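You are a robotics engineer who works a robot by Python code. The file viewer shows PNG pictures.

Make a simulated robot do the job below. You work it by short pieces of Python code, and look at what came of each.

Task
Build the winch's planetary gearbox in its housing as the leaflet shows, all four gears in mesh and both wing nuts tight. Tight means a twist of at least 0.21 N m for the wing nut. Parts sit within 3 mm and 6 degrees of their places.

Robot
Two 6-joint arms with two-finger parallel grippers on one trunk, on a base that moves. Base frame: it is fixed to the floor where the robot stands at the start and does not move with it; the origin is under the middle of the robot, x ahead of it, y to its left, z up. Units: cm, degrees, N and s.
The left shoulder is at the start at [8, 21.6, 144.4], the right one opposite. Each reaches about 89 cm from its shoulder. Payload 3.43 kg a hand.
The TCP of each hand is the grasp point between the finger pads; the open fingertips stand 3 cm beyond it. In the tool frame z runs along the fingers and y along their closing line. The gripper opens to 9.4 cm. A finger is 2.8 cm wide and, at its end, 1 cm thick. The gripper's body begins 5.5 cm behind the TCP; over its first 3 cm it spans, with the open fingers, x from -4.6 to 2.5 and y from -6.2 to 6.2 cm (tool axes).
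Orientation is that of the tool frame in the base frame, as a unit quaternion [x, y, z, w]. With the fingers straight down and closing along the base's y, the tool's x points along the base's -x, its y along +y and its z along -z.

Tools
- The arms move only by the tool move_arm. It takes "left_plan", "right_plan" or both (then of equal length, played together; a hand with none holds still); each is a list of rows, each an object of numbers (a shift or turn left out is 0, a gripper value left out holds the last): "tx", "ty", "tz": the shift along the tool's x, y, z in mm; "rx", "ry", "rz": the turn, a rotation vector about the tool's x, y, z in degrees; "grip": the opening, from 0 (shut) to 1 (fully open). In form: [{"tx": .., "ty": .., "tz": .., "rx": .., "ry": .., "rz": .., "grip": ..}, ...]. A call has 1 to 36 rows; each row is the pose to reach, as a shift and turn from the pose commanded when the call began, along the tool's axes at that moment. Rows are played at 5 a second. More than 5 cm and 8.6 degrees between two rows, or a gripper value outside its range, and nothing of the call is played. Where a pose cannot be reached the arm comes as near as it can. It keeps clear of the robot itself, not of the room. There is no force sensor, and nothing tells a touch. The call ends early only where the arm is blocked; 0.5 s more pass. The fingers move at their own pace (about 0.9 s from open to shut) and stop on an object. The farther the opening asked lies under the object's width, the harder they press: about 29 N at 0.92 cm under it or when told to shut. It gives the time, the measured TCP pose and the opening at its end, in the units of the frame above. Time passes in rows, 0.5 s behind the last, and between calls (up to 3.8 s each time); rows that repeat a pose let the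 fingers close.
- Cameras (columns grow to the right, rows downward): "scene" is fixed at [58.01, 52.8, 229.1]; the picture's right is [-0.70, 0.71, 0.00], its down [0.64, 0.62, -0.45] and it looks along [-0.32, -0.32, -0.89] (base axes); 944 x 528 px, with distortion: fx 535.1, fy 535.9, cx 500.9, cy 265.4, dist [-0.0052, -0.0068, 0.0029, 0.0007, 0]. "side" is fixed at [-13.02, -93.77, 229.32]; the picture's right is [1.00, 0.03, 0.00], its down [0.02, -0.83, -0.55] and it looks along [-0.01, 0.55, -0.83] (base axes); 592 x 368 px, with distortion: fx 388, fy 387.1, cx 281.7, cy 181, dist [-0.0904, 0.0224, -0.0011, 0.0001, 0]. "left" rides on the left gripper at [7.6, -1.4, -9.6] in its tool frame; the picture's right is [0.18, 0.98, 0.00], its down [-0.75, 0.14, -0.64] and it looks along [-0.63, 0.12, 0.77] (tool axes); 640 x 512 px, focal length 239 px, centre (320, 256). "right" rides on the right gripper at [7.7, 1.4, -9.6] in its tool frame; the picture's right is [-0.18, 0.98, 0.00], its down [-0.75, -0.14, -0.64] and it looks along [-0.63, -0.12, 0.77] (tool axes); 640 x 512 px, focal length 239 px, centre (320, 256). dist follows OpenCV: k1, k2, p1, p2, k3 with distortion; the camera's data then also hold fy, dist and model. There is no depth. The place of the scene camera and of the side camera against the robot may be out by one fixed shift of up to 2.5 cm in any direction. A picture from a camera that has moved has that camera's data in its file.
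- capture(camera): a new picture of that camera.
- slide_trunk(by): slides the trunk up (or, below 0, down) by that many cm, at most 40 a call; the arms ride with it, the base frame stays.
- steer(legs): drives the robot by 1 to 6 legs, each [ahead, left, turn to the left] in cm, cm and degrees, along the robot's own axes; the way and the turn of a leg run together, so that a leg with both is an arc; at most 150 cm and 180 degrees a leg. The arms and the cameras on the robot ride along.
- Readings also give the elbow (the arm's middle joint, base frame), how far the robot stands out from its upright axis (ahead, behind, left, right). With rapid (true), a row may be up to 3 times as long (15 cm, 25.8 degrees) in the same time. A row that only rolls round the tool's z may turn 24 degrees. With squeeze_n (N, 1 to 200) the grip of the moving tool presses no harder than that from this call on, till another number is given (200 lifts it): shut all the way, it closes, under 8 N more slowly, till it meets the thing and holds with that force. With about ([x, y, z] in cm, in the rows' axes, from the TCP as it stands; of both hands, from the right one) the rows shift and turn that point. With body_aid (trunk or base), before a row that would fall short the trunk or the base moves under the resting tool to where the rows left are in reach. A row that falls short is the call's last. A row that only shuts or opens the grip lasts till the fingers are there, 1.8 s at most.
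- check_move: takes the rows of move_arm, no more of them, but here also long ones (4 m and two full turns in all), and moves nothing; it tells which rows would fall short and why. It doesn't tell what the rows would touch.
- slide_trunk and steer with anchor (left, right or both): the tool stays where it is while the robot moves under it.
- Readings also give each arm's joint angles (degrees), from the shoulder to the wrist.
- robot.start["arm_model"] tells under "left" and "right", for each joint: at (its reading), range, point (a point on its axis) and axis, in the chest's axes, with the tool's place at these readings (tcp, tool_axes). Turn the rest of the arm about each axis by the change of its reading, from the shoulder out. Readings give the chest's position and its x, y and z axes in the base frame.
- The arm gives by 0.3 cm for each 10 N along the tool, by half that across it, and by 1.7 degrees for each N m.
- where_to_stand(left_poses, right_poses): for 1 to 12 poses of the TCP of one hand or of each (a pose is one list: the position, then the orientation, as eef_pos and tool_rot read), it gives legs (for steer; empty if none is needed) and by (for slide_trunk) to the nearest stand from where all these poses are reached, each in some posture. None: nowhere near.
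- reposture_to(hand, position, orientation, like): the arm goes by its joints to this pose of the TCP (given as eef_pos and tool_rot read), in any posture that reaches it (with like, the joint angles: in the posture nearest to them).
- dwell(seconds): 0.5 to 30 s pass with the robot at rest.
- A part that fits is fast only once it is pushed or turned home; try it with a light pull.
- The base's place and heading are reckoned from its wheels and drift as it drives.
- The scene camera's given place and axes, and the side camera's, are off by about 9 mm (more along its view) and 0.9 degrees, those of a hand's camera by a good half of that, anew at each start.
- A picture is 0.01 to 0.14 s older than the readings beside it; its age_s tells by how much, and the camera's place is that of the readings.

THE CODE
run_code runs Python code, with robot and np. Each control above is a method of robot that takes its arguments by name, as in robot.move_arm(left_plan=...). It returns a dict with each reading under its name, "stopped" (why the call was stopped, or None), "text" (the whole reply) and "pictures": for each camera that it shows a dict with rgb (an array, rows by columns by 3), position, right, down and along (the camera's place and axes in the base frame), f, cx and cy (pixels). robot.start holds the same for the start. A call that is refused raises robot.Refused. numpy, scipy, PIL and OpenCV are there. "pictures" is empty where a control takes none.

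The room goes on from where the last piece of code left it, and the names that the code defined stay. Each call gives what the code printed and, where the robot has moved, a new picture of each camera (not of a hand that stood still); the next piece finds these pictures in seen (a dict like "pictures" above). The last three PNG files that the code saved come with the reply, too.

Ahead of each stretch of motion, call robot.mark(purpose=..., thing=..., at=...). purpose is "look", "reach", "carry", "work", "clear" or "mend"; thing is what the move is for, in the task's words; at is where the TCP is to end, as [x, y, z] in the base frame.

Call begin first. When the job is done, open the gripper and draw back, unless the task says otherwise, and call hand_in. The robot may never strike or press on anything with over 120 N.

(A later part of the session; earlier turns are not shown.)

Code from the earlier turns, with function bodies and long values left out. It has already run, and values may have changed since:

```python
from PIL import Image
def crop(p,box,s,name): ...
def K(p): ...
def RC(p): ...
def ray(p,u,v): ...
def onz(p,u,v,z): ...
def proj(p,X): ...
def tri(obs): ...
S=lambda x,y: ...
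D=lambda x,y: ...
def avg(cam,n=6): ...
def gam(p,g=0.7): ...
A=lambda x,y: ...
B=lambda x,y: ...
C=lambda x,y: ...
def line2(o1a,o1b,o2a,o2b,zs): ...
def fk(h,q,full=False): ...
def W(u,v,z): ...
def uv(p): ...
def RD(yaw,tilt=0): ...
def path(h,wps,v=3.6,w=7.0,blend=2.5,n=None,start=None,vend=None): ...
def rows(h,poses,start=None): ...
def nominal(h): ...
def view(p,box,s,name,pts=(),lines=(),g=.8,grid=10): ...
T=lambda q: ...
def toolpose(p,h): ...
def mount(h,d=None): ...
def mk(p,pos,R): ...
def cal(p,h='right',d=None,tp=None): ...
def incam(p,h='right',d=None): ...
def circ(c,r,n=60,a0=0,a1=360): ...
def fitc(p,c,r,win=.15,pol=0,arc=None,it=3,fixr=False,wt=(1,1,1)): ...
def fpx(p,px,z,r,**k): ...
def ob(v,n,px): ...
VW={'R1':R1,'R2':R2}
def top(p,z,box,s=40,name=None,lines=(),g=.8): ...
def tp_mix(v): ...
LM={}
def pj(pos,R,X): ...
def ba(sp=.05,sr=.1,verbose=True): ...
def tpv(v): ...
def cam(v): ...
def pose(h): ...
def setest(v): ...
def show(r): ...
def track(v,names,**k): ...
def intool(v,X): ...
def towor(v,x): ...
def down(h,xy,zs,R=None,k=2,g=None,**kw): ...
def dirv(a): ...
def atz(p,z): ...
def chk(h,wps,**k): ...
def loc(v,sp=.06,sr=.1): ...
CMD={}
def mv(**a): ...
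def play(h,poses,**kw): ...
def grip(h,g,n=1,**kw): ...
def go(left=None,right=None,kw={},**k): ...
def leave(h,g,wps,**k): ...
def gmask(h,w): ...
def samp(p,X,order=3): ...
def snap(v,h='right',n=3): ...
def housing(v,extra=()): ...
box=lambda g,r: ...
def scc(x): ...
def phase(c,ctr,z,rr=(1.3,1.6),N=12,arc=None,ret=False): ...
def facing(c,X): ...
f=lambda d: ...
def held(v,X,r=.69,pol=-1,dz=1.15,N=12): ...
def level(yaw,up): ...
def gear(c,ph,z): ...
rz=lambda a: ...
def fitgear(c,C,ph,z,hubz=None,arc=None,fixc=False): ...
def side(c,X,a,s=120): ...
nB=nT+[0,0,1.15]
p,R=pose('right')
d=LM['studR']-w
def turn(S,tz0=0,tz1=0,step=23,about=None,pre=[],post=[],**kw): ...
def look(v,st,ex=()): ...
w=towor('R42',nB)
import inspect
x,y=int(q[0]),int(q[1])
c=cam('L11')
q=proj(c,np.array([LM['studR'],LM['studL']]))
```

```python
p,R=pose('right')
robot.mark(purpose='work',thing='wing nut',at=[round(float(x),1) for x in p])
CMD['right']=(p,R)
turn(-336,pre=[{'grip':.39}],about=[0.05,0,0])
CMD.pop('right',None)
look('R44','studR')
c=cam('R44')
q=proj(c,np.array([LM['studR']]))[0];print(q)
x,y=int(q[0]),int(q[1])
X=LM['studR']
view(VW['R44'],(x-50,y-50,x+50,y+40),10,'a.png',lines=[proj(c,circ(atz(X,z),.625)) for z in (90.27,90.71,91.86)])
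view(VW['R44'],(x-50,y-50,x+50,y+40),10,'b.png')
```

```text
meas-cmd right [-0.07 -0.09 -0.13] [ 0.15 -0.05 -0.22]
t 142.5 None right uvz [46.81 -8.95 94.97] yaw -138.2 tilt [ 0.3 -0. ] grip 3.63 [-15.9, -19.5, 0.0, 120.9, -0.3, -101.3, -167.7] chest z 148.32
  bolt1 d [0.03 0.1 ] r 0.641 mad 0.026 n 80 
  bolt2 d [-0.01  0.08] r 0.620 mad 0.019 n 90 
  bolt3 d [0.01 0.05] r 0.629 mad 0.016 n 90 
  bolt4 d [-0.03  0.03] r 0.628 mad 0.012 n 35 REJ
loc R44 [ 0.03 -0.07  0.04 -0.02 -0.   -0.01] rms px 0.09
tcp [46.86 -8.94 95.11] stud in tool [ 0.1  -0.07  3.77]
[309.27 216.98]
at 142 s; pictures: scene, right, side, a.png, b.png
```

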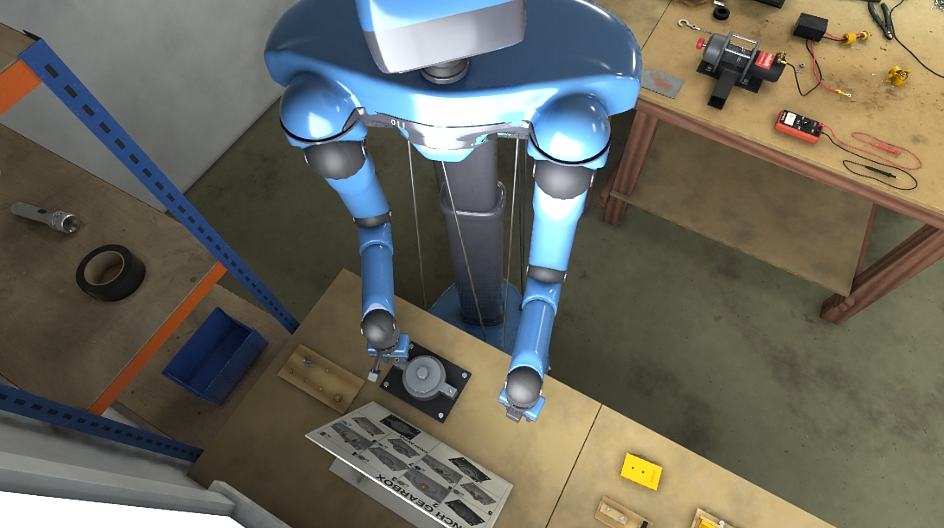

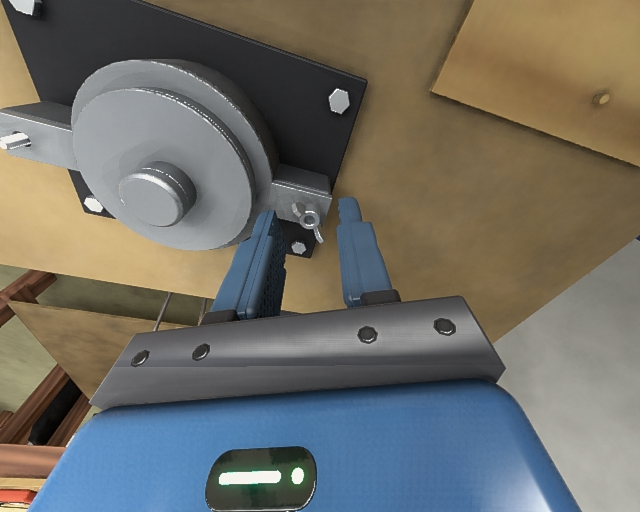

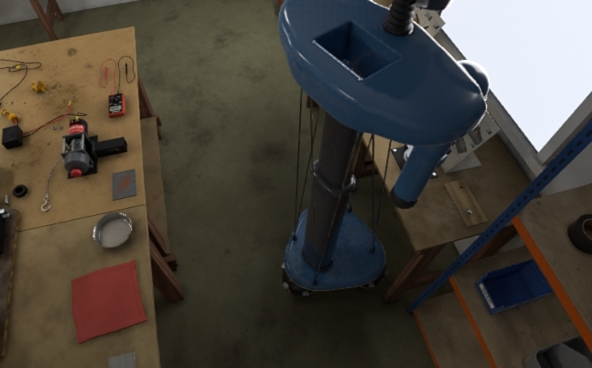

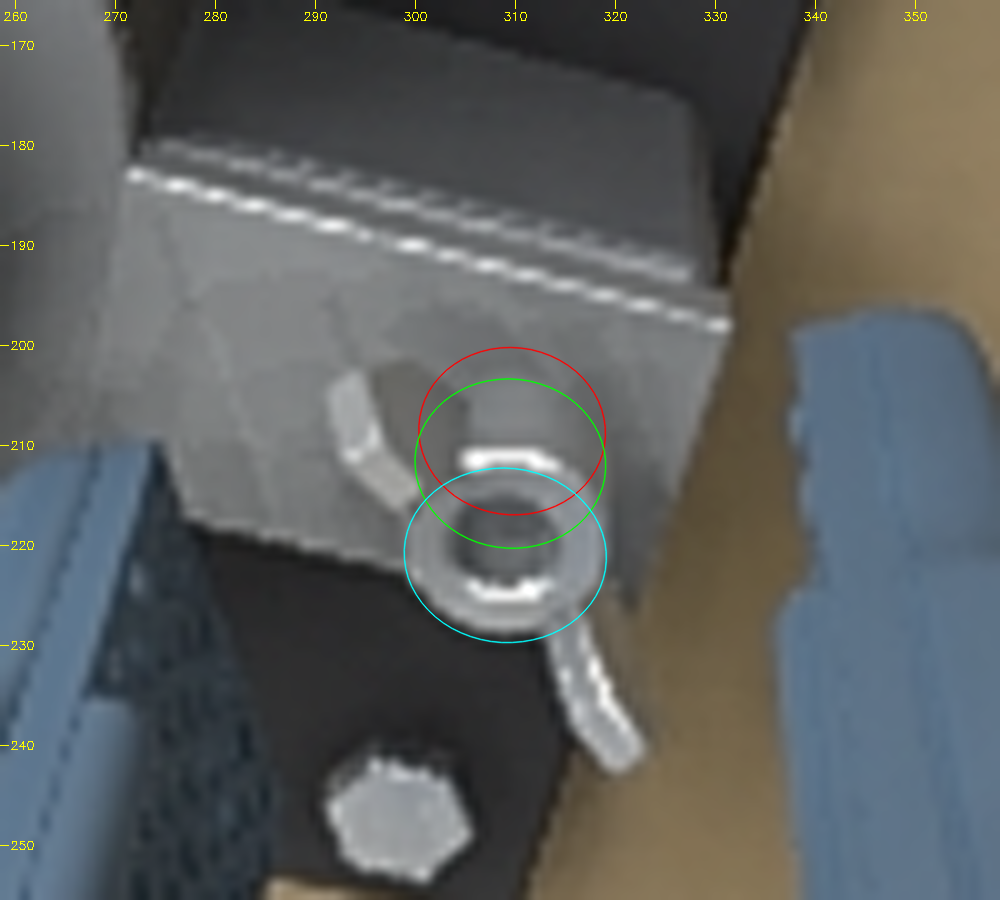

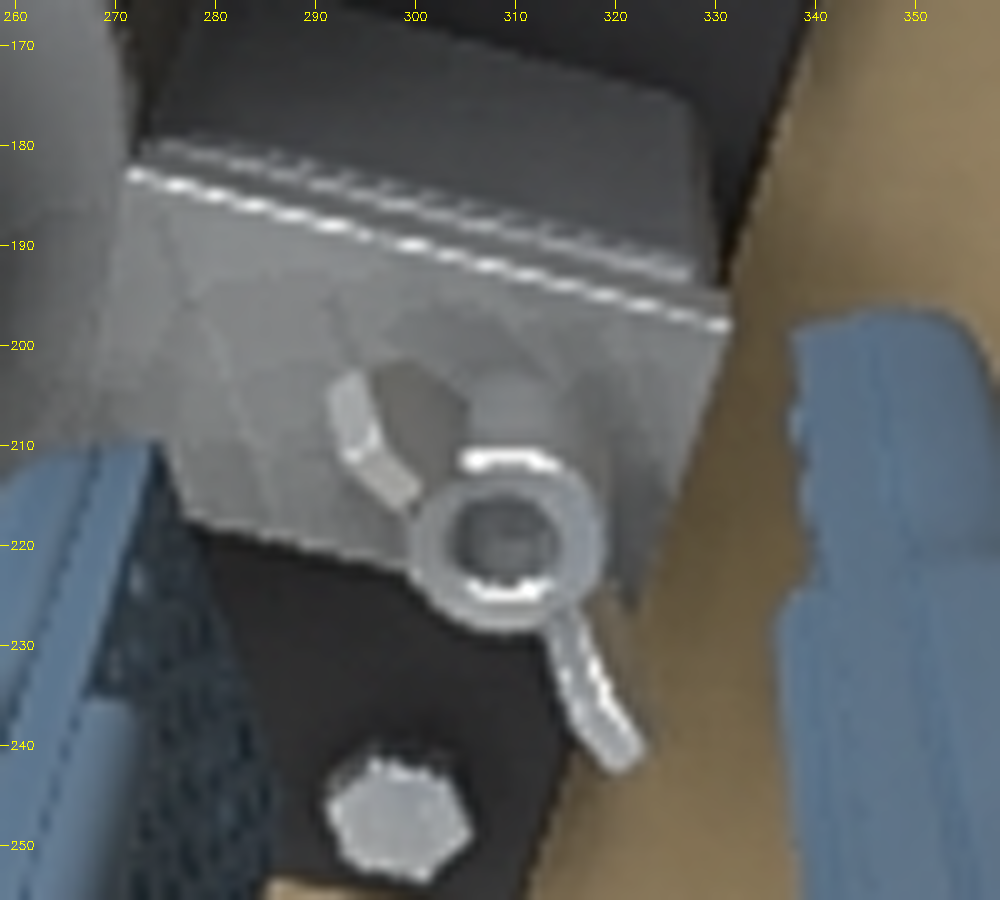

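```python
c=cam('R44')
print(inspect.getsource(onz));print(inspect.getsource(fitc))
for z in (92.4,92.5,92.6):
    a=onz(c,(293.3,203.5),z);b=onz(c,(321,242),z);print(z,uv(a),uv(b),uv((a+b)/2),np.linalg.norm(a-b),np.degrees(np.arctan2(*(a-b)[1::-1])),intool('R44',a),intool('R44',b))
for z in (91.7,91.8,91.9):
    print(z,uv(onz(c,(309.1,219.6),z)))
```

```text
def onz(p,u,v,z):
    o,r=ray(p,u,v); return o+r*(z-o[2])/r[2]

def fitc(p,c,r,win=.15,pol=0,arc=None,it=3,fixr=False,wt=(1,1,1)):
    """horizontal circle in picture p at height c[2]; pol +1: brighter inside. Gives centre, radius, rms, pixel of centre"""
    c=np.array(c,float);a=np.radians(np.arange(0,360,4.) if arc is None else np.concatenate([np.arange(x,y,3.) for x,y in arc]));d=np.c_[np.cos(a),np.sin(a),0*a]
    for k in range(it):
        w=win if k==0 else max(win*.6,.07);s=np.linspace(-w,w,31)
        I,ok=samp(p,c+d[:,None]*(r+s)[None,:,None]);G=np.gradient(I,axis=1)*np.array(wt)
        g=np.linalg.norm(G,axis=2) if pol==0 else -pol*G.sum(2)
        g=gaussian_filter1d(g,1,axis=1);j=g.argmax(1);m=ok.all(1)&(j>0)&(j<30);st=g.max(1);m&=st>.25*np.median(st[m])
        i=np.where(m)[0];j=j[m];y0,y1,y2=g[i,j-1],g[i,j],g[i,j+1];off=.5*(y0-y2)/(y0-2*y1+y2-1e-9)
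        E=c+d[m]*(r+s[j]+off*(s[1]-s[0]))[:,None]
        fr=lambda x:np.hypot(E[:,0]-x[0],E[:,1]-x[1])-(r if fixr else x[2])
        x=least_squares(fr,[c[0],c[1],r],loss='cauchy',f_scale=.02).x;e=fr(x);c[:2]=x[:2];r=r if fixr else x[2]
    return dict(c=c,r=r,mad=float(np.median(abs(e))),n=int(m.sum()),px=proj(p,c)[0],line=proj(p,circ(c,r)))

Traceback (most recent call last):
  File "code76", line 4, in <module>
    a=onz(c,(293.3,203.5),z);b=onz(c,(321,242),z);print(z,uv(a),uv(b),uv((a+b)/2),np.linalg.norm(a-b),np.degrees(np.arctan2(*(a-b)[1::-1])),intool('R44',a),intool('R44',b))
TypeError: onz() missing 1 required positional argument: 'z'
at 142 s; pictures: none, as the robot has not moved
```

```python
for z in (92.4,92.5,92.6):
    a=onz(c,293.3,203.5,z);b=onz(c,321,242,z);print(z,uv(a),uv(b),uv((a+b)/2),np.linalg.norm(a-b),np.degrees(np.arctan2(*(a-b)[1::-1])),intool('R44',a),intool('R44',b))
for z in (91.7,91.8,91.9):
    print(z,uv(onz(c,309.1,219.6,z)))
for z in (91.7,91.8):
    f=fitc(c,atz(LM['studR'],z),.34,win=.1,pol=-1);print(uv(f['c']),f['r'],f['mad'],f['px'])
```

```text
92.4 [48.15 -7.66 92.4 ] [45.97 -9.88 92.4 ] [47.06 -8.77 92.4 ] 3.104124184168785 61.5173980562014 [ 1.71 -0.6   2.71] [-1.21  0.44  2.71]
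92.5 [48.2  -7.66 92.5 ] [46.04 -9.86 92.5 ] [47.12 -8.76 92.5 ] 3.078776283390462 61.51739805620132 [ 1.76 -0.58  2.61] [-1.14  0.46  2.61]
92.6 [48.25 -7.66 92.6 ] [46.11 -9.84 92.6 ] [47.18 -8.75 92.6 ] 3.0534283826121364 61.517398056201365 [ 1.81 -0.56  2.51] [-1.07  0.47  2.51]
91.7 [46.95 -8.84 91.7 ]
91.8 [47.01 -8.83 91.8 ]
91.9 [47.07 -8.82 91.9 ]
[46.94 -8.83 91.7 ] 0.3398608789562519 0.007619712337833984 [308.89 219.68]
[47.   -8.82 91.8 ] 0.3372491901278689 0.007575722010694286 [308.89 219.68]
at 142 s; pictures: none, as the robot has not moved
```

```python
def stroke(S,off=(0,0,0),dz=0,close=False,press=0,step=22,post=[],**kw):
    """off (mm, tool) first, then optional close, then roll S with descent dz (mm)"""
    b={'tx':round(off[0],2),'ty':round(off[1],2),'tz':round(off[2],2)};rw=[]
    if close: rw=[{**b,'grip':.27},{**b,'grip':0}]
    n=int(np.ceil(abs(S)/step))+1;sp=np.ones(n);sp[0]=sp[-1]=.5;a=np.cumsum(sp)/sp.sum()*S
    for i,x in enumerate(a): rw.append({**b,'rz':round(float(x),2),'tz':round(float(off[2]+press*min(1,(i+1)/2)+dz*x/S),3)})
    t=robot.check_move(right_plan=rw+post)['text']
    if 'every row' not in t: raise Exception(t)
    return mv(right_plan=rw+post,**kw)
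def nutview(v,st,name='a.png',lines=True):
    c=cam(v);X=LM[st];q=proj(c,np.array([X]))[0];x,y=int(q[0]),int(q[1])
    return view(VW[v],(270,175,350,255),10,name)
robot.mark(purpose='work',thing='wing nut',at=[round(float(x),1) for x in atz(LM['studR'],94.8)])
stroke(150,off=(.9,-.7,1.7),dz=.6,press=.4,close=True,squeeze_n=22)
look('R45','studR');nutview('R45','studR')
```

```text
meas-cmd right [-0.05  0.03 -0.1 ] [-0.39  0.13  0.18]
t 145.7 None right uvz [46.86 -8.8  94.74] yaw 72.0 tilt [ 0.1 -0.5] grip 1.18 [-16.1, -19.0, 0.0, 119.9, -0.4, -101.2, -17.7] chest z 148.32
  bolt1 d [-0.04  0.05] r 0.622 mad 0.019 n 90 
  bolt2 d [-0.07 -0.  ] r 0.629 mad 0.025 n 55 
  bolt3 d [-0.03 -0.02] r 0.641 mad 0.020 n 88 
  bolt4 d [0. 0.] r 0.640 mad nan n 0 REJ
loc R45 [ 0.04 -0.03  0.03  0.03 -0.03  0.06] rms px 0.16
tcp [46.94 -8.82 94.79] stud in tool [0.01 0.01 3.45]
at 146 s; pictures: scene, right, side, a.png
```

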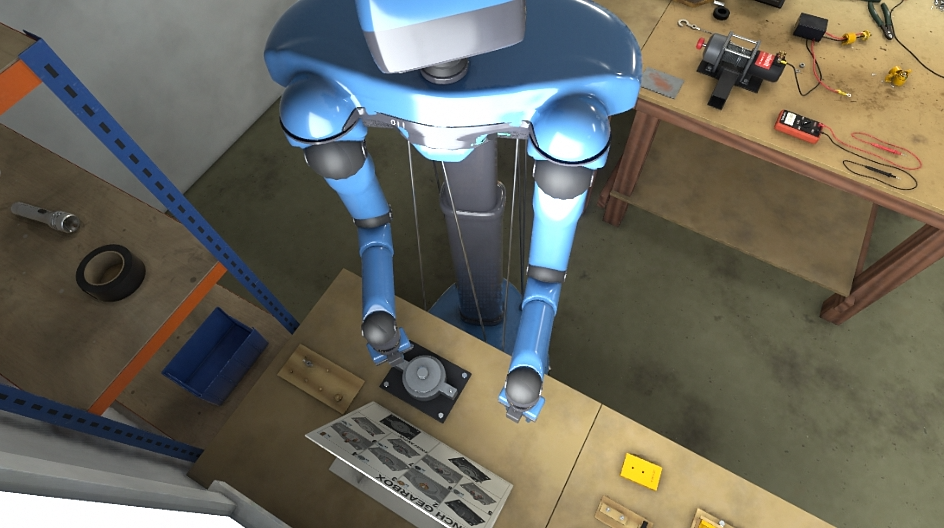

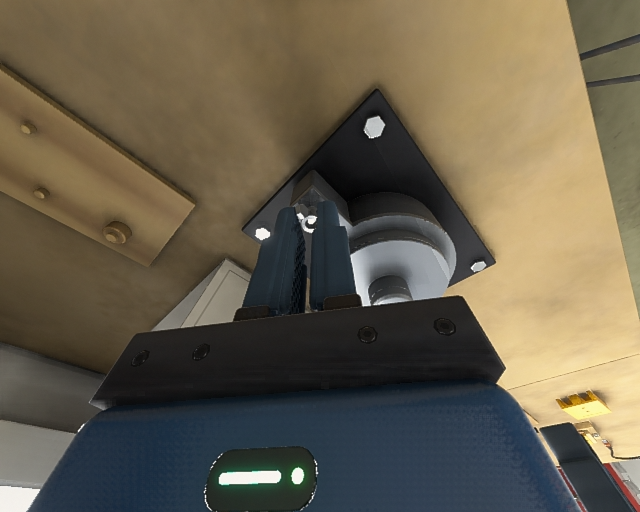

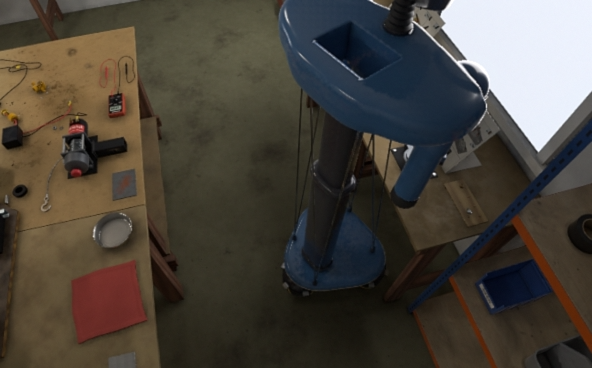

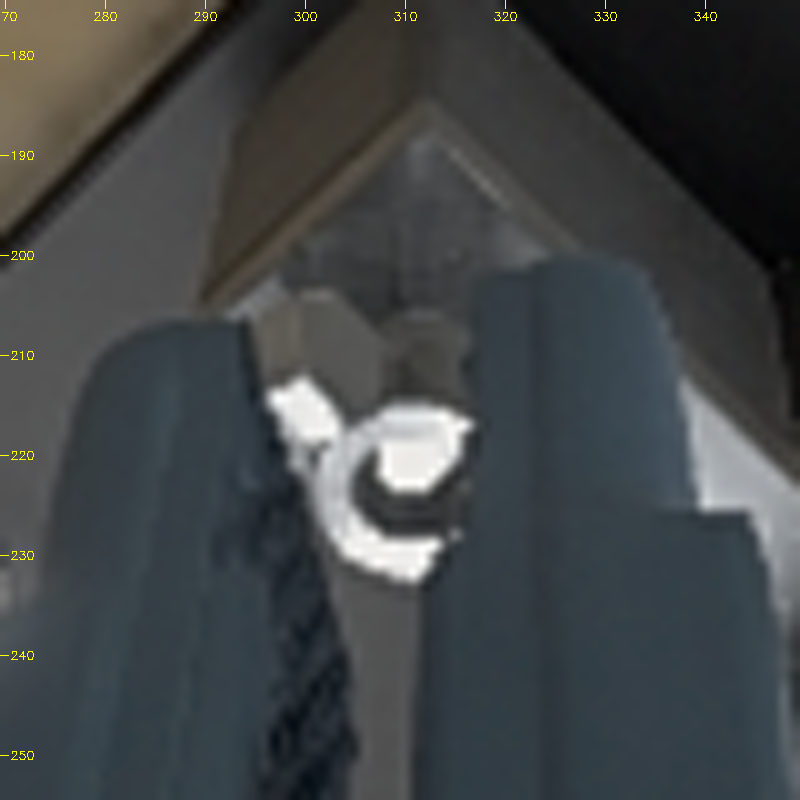

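```python
c=cam('R45');X=LM['studR']
ims=[]
for v in('R44','R45'):
    c=cam(v)
    ims.append(view(VW[v],(285,190,335,245),12,None,g=.6,lines=[proj(c,circ(atz(X,z),r)) for z,r in ((90.27,.6),(90.55,.6),(91.68,.58),(91.68,.34))]))
Image.fromarray(np.hstack(ims)).save('a.png')
ims=[view(VW[v],(285,190,335,245),12,None,g=.6) for v in('R44','R45')]
Image.fromarray(np.hstack(ims)).save('b.png')
c=cam('R45')
for z in (91.6,91.7,91.8):
    f=fitc(c,atz(X,z),.34,win=.1,pol=-1,arc=[(170,350)]);print(uv(f['c']),f['r'],f['mad'],f['px'])
print(LM['nutB'],uv(LM['nutB']))
print([k for k in VW])
```

```text
[46.88 -8.66 91.6 ] 0.5440816026477594 0.006954260218456021 [313.32 224.24]
[46.83 -8.71 91.7 ] 0.5258031956967096 0.008107998007103712 [313.14 224.08]
[46.79 -8.77 91.8 ] 0.50351224721502 0.0092092937175271 [312.93 223.91]
[ 64.56 -13.4   87.53] [ 58.42 -30.57  87.53]
['R1', 'R2', 'R3', 'R4', 'R5', 'R6', 'R7', 'R8', 'R9', 'R10', 'R11', 'R12', 'R13', 'R14', 'R15', 'R16', 'R17', 'R18', 'R19', 'R20', 'R21', 'R22', 'R23', 'R24', 'L2', 'R25', 'L3', 'L4', 'L5', 'R26', 'R27', 'R28', 'R29', 'R30', 'R31', 'R32', 'R33', 'R34', 'R35', 'R36', 'R37', 'L6', 'L7', 'R38', 'L8', 'L9', 'L10', 'R39', 'R40', 'R41', 'R42', 'R43', 'L11', 'R44', 'R45']
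at 146 s; pictures: a.png, b.png
```

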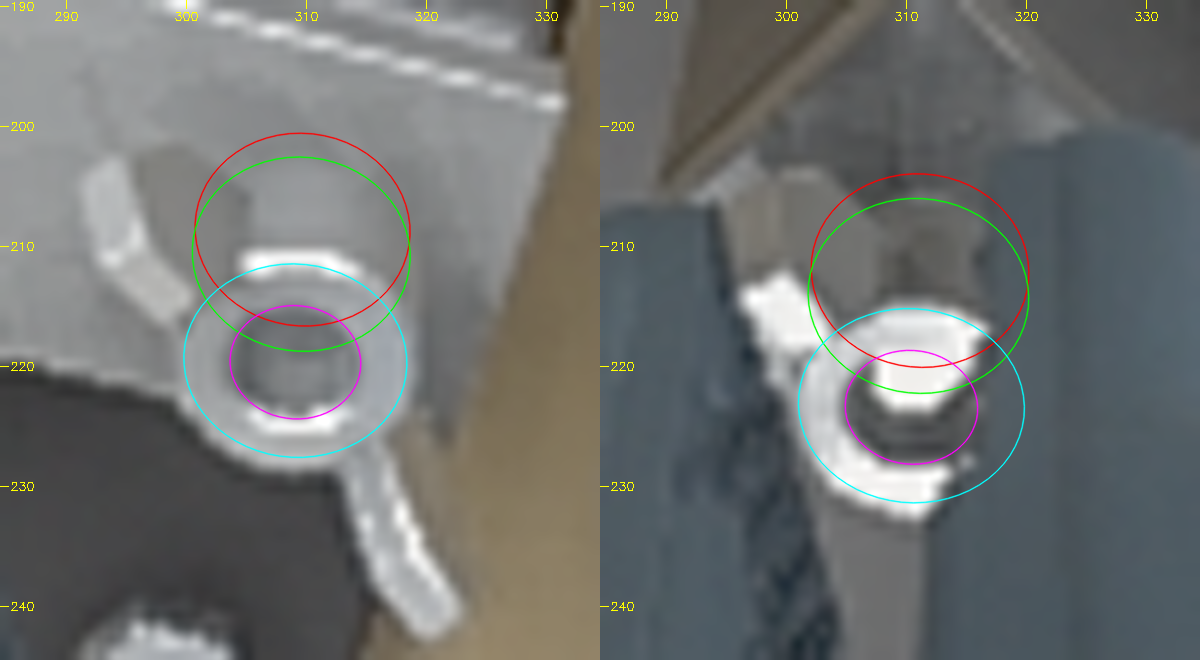

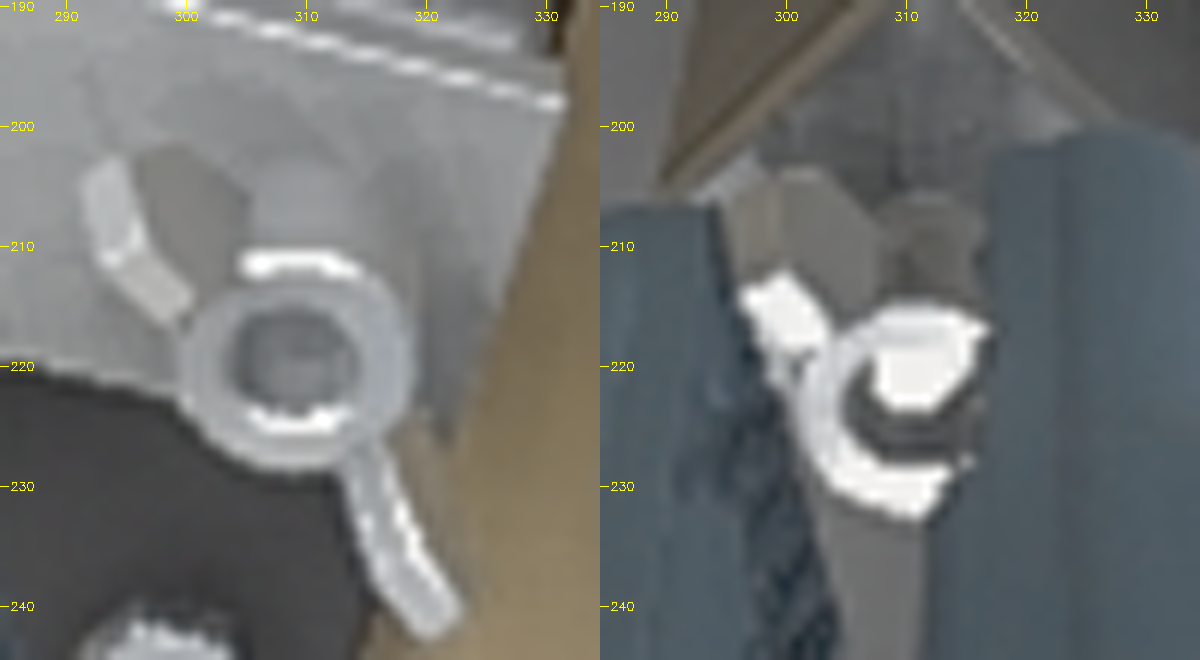

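```python
stroke(30,dz=.1)
look('R46','studR')
ims=[]
for v in('R45','R46'):
    c=cam(v)
    ims.append(view(VW[v],(285,190,335,245),12,None,g=.6,lines=[proj(c,circ(atz(X,z),r)) for z,r in ((90.27,.6),(90.55,.6),(91.68,.58),(91.68,.34))]))
Image.fromarray(np.hstack(ims)).save('a.png')
```

```text
meas-cmd right [-0.05  0.01 -0.1 ] [-0.31  0.05  0.11]
t 146.6 None right uvz [46.86 -8.83 94.73] yaw 41.9 tilt [ 0.2 -0.4] grip 1.18 [-16.1, -19.1, 0.0, 120.0, -0.4, -101.0, 12.6] chest z 148.32
  bolt1 d [-0.08  0.02] r 0.621 mad 0.016 n 90 
  bolt2 d [0. 0.] r 0.640 mad nan n 0 REJ
  bolt3 d [-0.09  0.03] r 0.631 mad 0.023 n 90 
  bolt4 d [0.07 0.06] r 0.621 mad 0.023 n 57 
loc R46 [ 0.08  0.02 -0.04 -0.02  0.    0.04] rms px 0.38
tcp [46.94 -8.83 94.76] stud in tool [0.01 0.01 3.42]
at 147 s; pictures: scene, right, side, a.png
```

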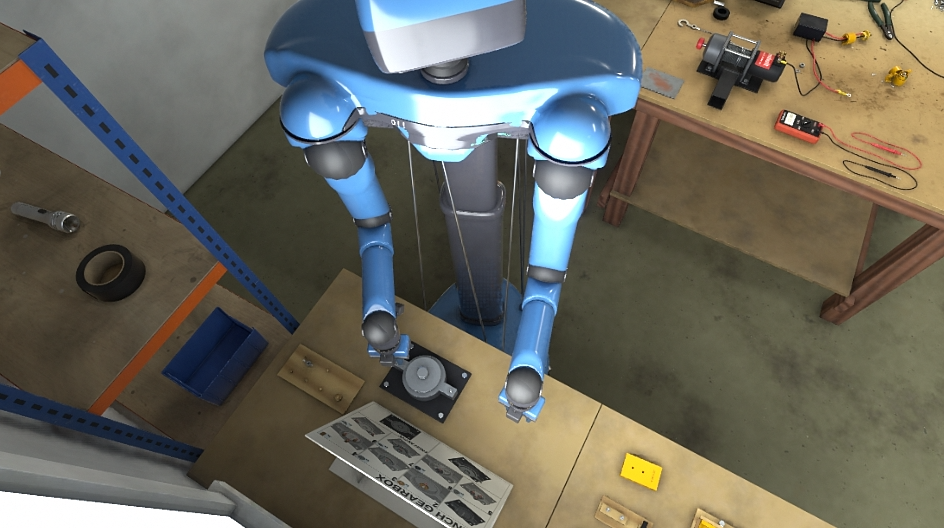

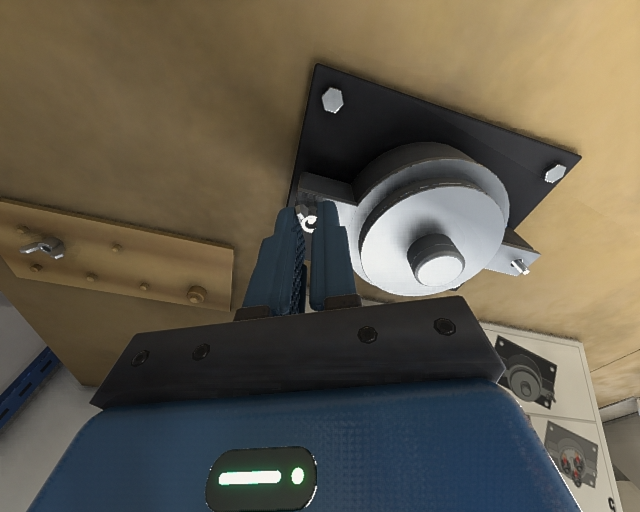

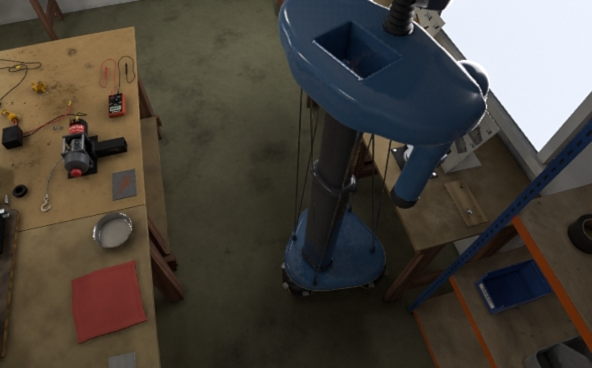

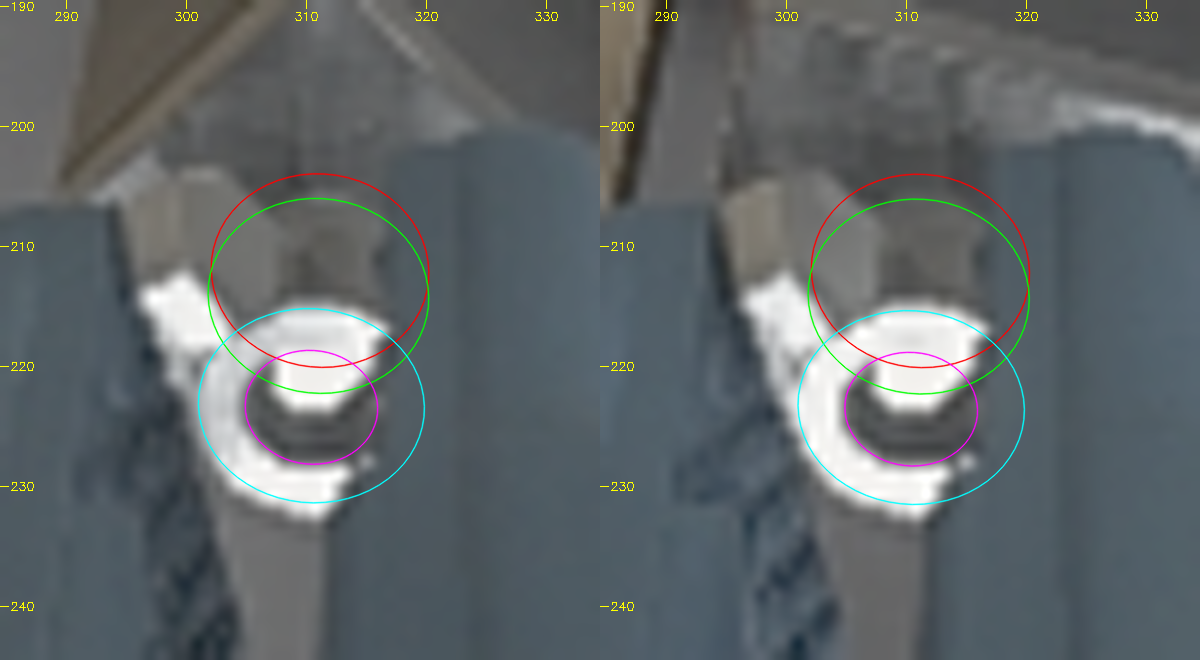

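```python
stroke(155,dz=.7)
look('R47','studR')
ims=[]
for v in('R44','R46','R47'):
    c=cam(v)
    ims.append(view(VW[v],(288,195,328,240),11,None,g=.6,lines=[proj(c,circ(atz(X,z),r)) for z,r in ((90.27,.6),(90.55,.6),(91.68,.58),(91.68,.34))]))
ims2=[view(VW[v],(288,195,328,240),11,None,g=.6) for v in('R44','R46','R47')]
Image.fromarray(np.vstack([np.hstack(ims),np.hstack(ims2)])).save('a.png')
```

```text
meas-cmd right [-0.12 -0.04 -0.  ] [-0.17  0.02 -0.09]
t 148.7 None right uvz [46.8  -8.88 94.76] yaw -113.3 tilt [ 0.2 -0.3] grip 1.18 [-16.1, -19.2, 0.0, 120.0, -0.4, -100.9, 167.8] chest z 148.31
  bolt1 d [0. 0.] r 0.640 mad nan n 0 REJ
  bolt2 d [-0.05 -0.05] r 0.629 mad 0.022 n 90 
  bolt3 d [-0.01 -0.05] r 0.638 mad 0.023 n 90 
  bolt4 d [0. 0.] r 0.640 mad nan n 0 REJ
loc R47 [0.03 0.05 0.01 0.03 0.   0.04] rms px 0.05
tcp [46.93 -8.82 94.78] stud in tool [-0.01  0.    3.44]
at 149 s; pictures: scene, right, side, a.png
```

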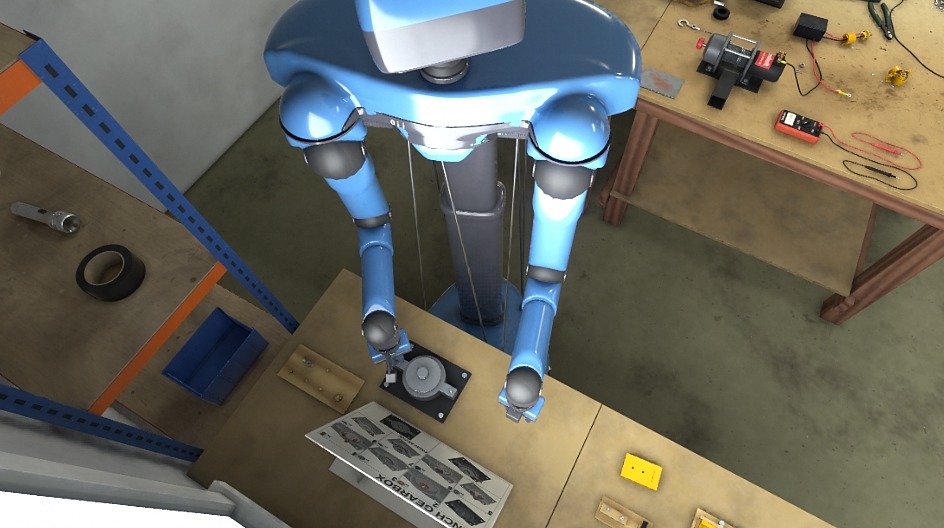

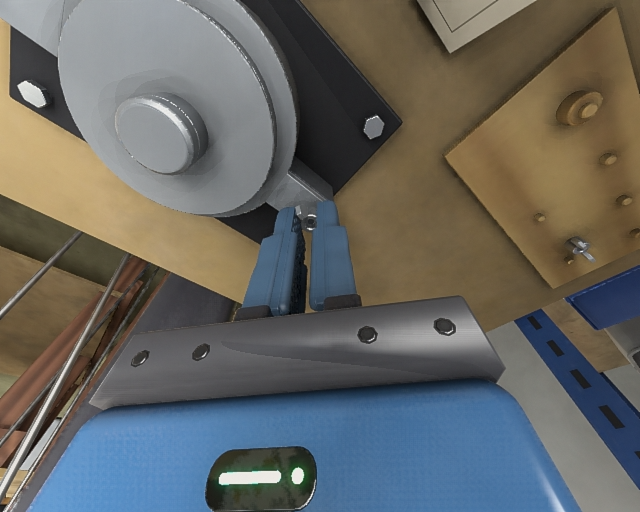

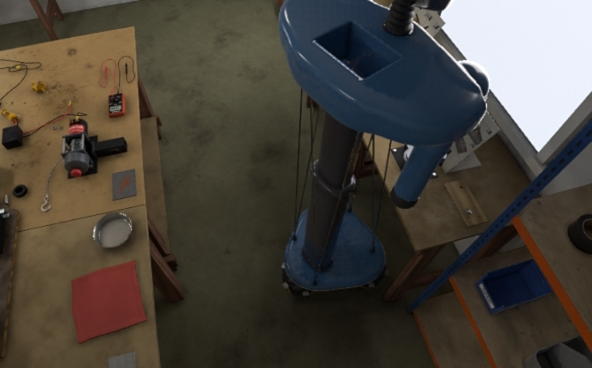

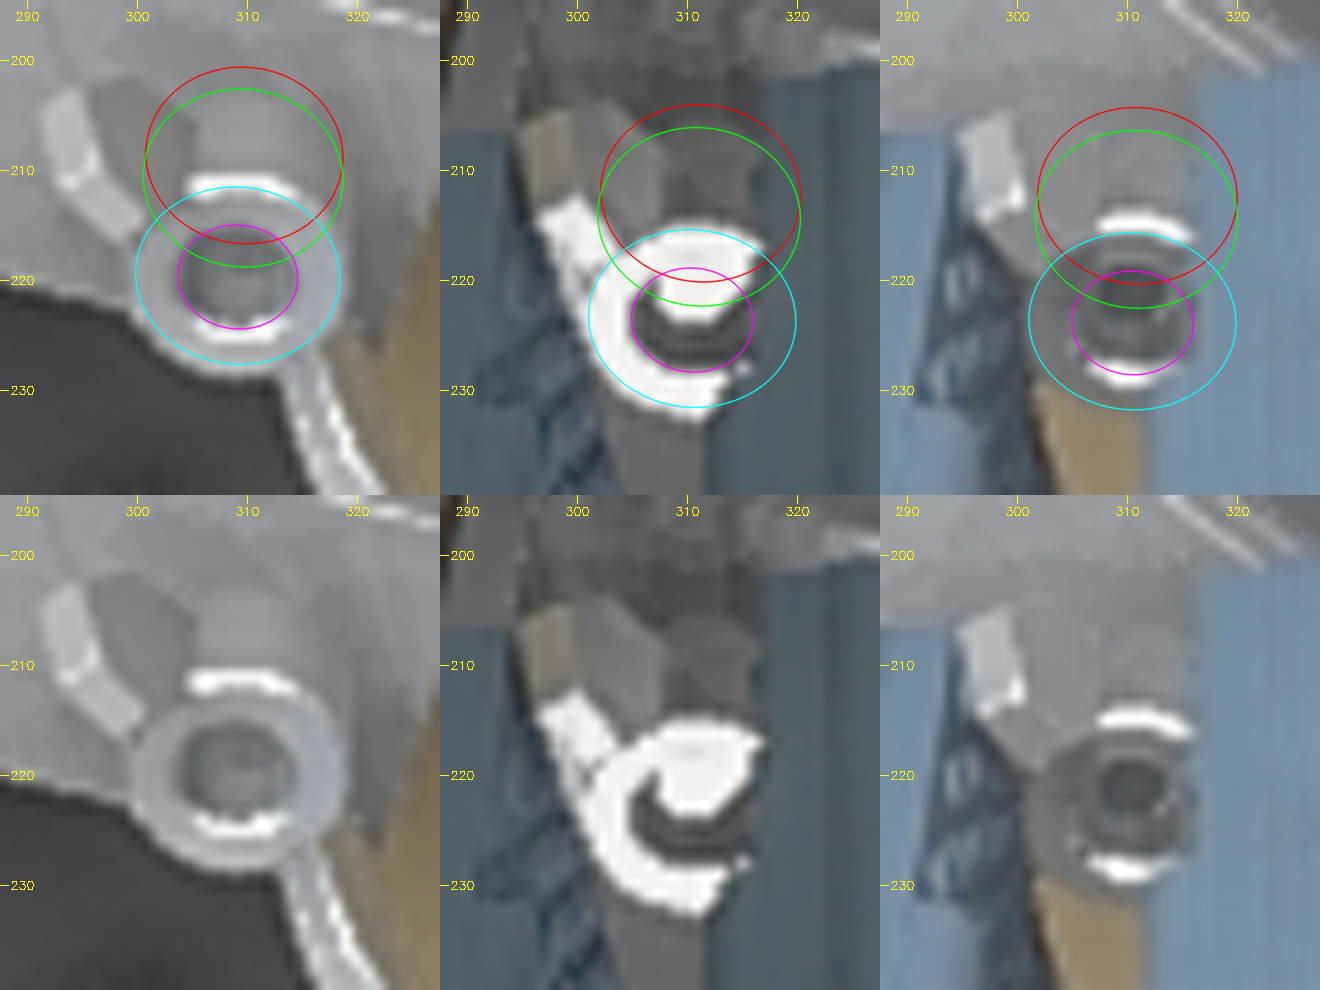

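```python
robot.mark(purpose='work',thing='wing nut',at=[round(float(x),1) for x in atz(LM['studR'],95.0)])
mv(right_plan=[{'tz':-1.3},{'tz':-2.5}])
look('R48','studR')
vs=('R47','R48')
ims=[view(VW[v],(288,195,328,240),11,None,g=.6,lines=[proj(cam(v),circ(atz(X,z),r)) for z,r in ((90.27,.6),(90.55,.6),(91.68,.58),(91.68,.34))]) for v in vs]
ims2=[view(VW[v],(288,195,328,240),11,None,g=.6) for v in vs]
Image.fromarray(np.vstack([np.hstack(ims),np.hstack(ims2)])).save('a.png')
```

```text
meas-cmd right [-0.13 -0.04 -0.25] [-0.11 -0.07 -0.09]
t 149.3 None right uvz [46.79 -8.88 94.76] yaw -113.3 tilt [ 0.3 -0.2] grip 1.18 [-16.1, -19.4, 0.0, 120.2, -0.4, -100.8, 167.9] chest z 148.33
  bolt1 d [0. 0.] r 0.640 mad nan n 0 REJ
  bolt2 d [-0.05 -0.04] r 0.626 mad 0.016 n 90 
  bolt3 d [-0.05 -0.07] r 0.633 mad 0.022 n 90 
  bolt4 d [0. 0.] r 0.640 mad nan n 0 REJ
loc R48 [ 0.03  0.06  0.01  0.03 -0.01 -0.04] rms px 0.02
tcp [46.92 -8.82 94.78] stud in tool [-0.02  0.    3.44]
at 149 s; pictures: scene, side, a.png
```

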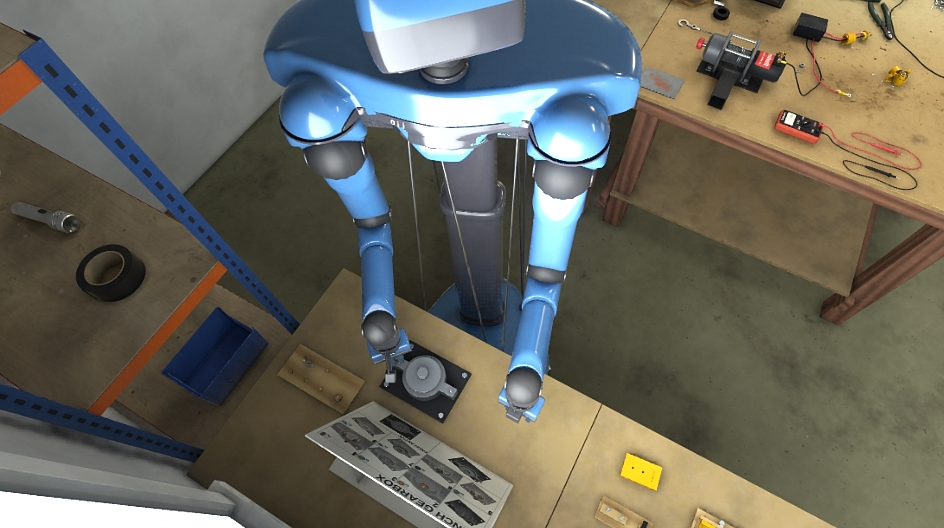

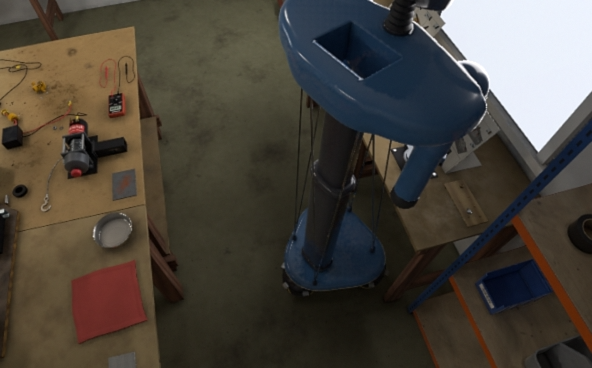

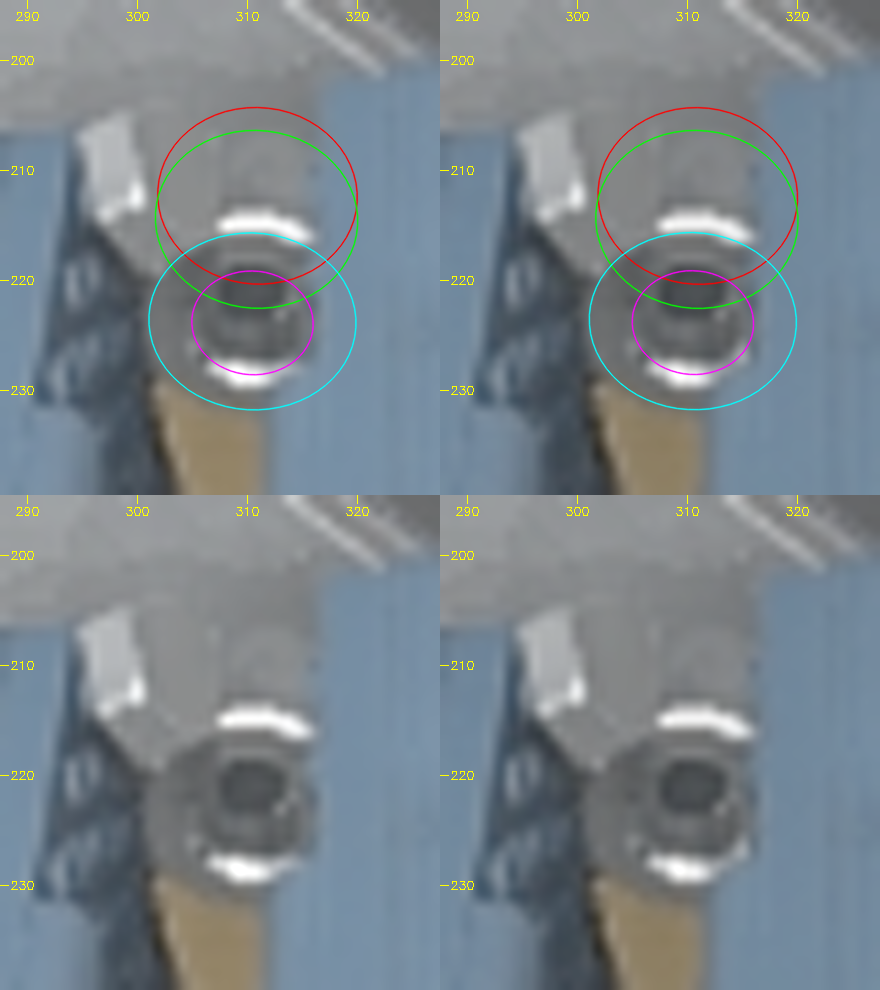

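```python
turn(-198,pre=[{'grip':.39}])
look('R49','studR')
vs=('R45','R49')
ims=[view(VW[v],(285,195,330,250),10,None,g=.6,lines=[proj(cam(v),circ(atz(X,z),r)) for z,r in ((90.27,.6),(90.55,.6),(91.68,.58),(91.68,.34))]) for v in vs]
ims2=[view(VW[v],(285,195,330,250),10,None,g=.6) for v in vs]
Image.fromarray(np.vstack([np.hstack(ims),np.hstack(ims2)])).save('a.png')
```

```text
meas-cmd right [-0.03  0.03  0.08] [0.11 0.05 0.38]
t 152.6 None right uvz [46.88 -8.81 95.09] yaw 85.2 tilt [ 0.2 -0. ] grip 3.67 [-16.0, -19.2, 0.0, 120.5, -0.1, -101.3, -30.8] chest z 148.3
  bolt1 d [-0.01  0.  ] r 0.625 mad 0.020 n 90 
  bolt2 d [-0.    0.12] r 0.702 mad 0.012 n 45 REJ
  bolt3 d [-0.08 -0.01] r 0.656 mad 0.026 n 89 
  bolt4 d [0. 0.] r 0.640 mad nan n 0 REJ
loc R49 [ 0.02 -0.01  0.   -0.   -0.01 -0.12] rms px 0.14
tcp [46.92 -8.8  95.07] stud in tool [ 0.04 -0.02  3.73]
at 153 s; pictures: scene, right, side, a.png
```

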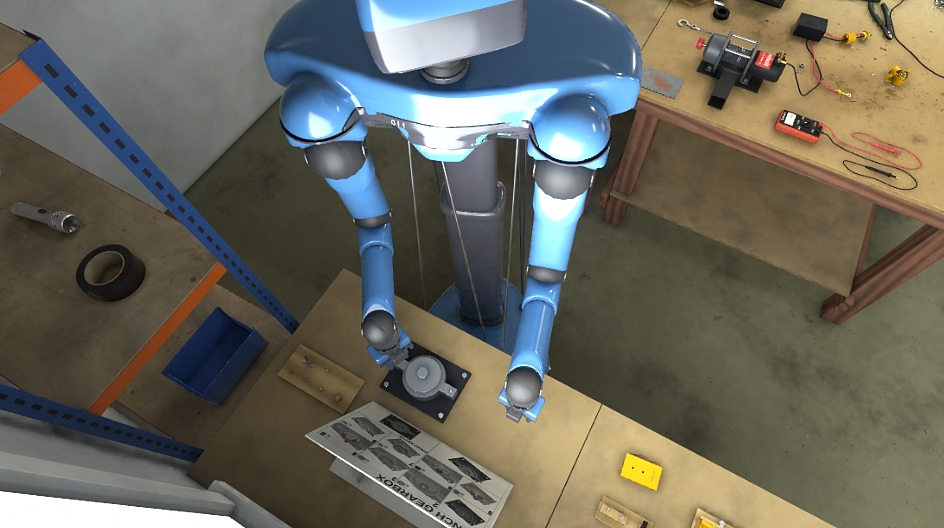

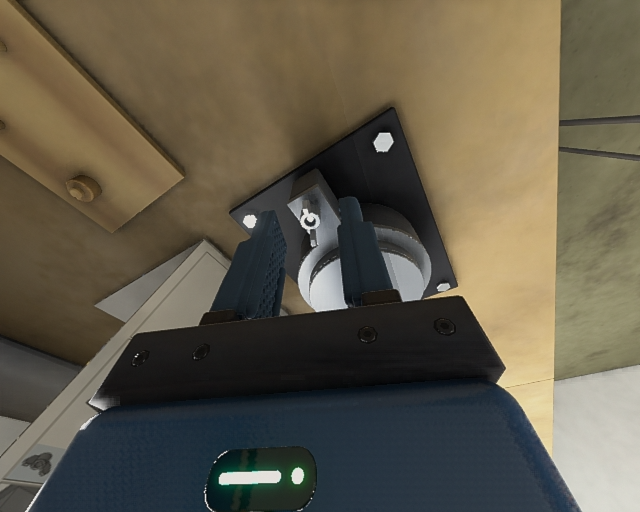

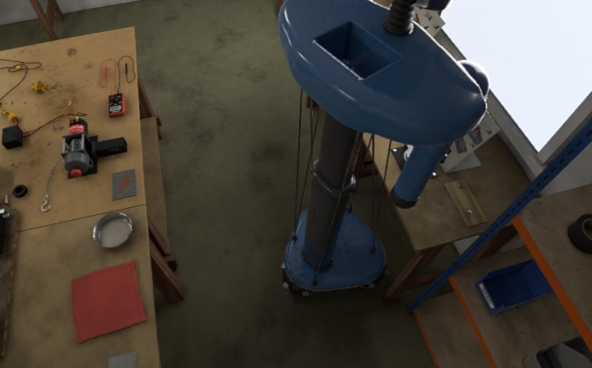

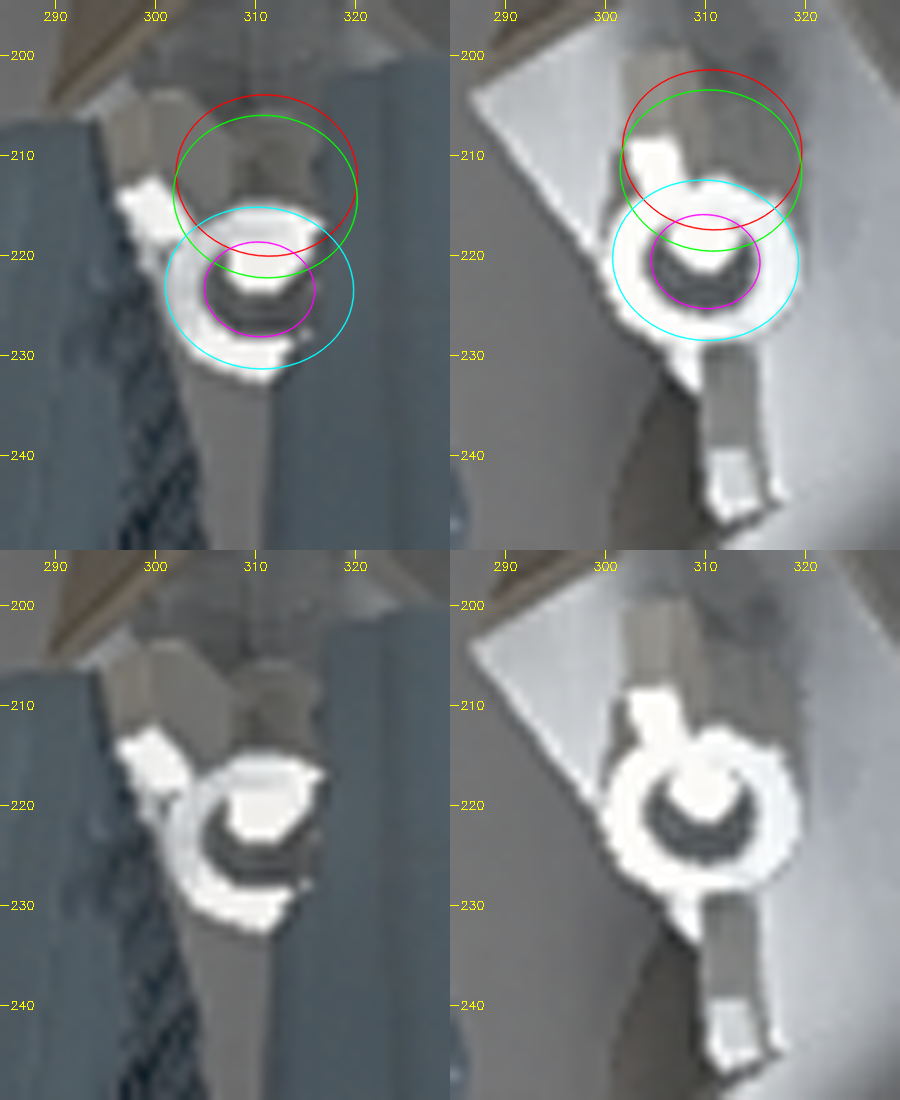

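```python
robot.mark(purpose='work',thing='wing nut',at=[round(float(x),1) for x in atz(LM['studR'],95.0)])
stroke(198,off=(.2,-.1,0),dz=.55,close=True)
look('R50','studR')
vs=('R43','R50')
ims=[view(VW[v],(285,190,330,245),10,None,g=.7) for v in vs]
Image.fromarray(np.hstack(ims)).save('a.png')
from scipy.ndimage import map_coordinates
def prof(v,x,y0=210,y1=235):
    g=VW[v]['rgb'].astype(float).mean(2);ys=np.arange(y0,y1,.05);return ys,np.mean([map_coordinates(g,[ys,ys*0+x+d],order=3) for d in(-.7,0,.7)],0)
def cres(v):
    q=proj(cam(v),np.array([atz(LM['studR'],91.66)]))[0];ys,I=prof(v,q[0]-.3,q[1]-3,q[1]+8);lo=I.min();hi=I[:20].mean();th=(lo+hi)/2
    k=np.where(np.diff((I>th).astype(int))!=0)[0];return ys[k],np.diff(ys[k]),lo,hi
for v in('R45','R46','R49'):print(v,cres(v))
```

```text
meas-cmd right [-0.07  0.08  0.04] [-0.26 -0.04  0.  ]
t 156.5 None right uvz [46.85 -8.78 95.  ] yaw -113.2 tilt [ 0.3 -0.4] grip 0.21 [-16.3, -19.1, 0.0, 120.3, -0.5, -101.5, 167.9] chest z 148.37
  bolt1 d [-0.08  0.13] r 0.610 mad 0.015 n 31 REJ
  bolt2 d [-0.02  0.09] r 0.628 mad 0.017 n 90 
  bolt3 d [-0.04  0.13] r 0.639 mad 0.018 n 90 
  bolt4 d [0. 0.] r 0.640 mad nan n 0 REJ
loc R50 [ 0.04 -0.08 -0.03 -0.05 -0.03  0.01] rms px 0.03
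tcp [46.92 -8.8  95.01] stud in tool [-0.01  0.01  3.67]
R45 (array([223.64, 228.39]), array([4.75]), np.float64(32.47614135408742), np.float64(228.10375515658802))
R46 (array([223.64, 228.34]), array([4.7]), np.float64(31.267870122938067), np.float64(230.38011593901894))
R49 (array([221.61, 226.16]), array([4.55]), np.float64(41.971158324127146), np.float64(246.54668476017022))
at 156 s; pictures: scene, right, side, a.png
```

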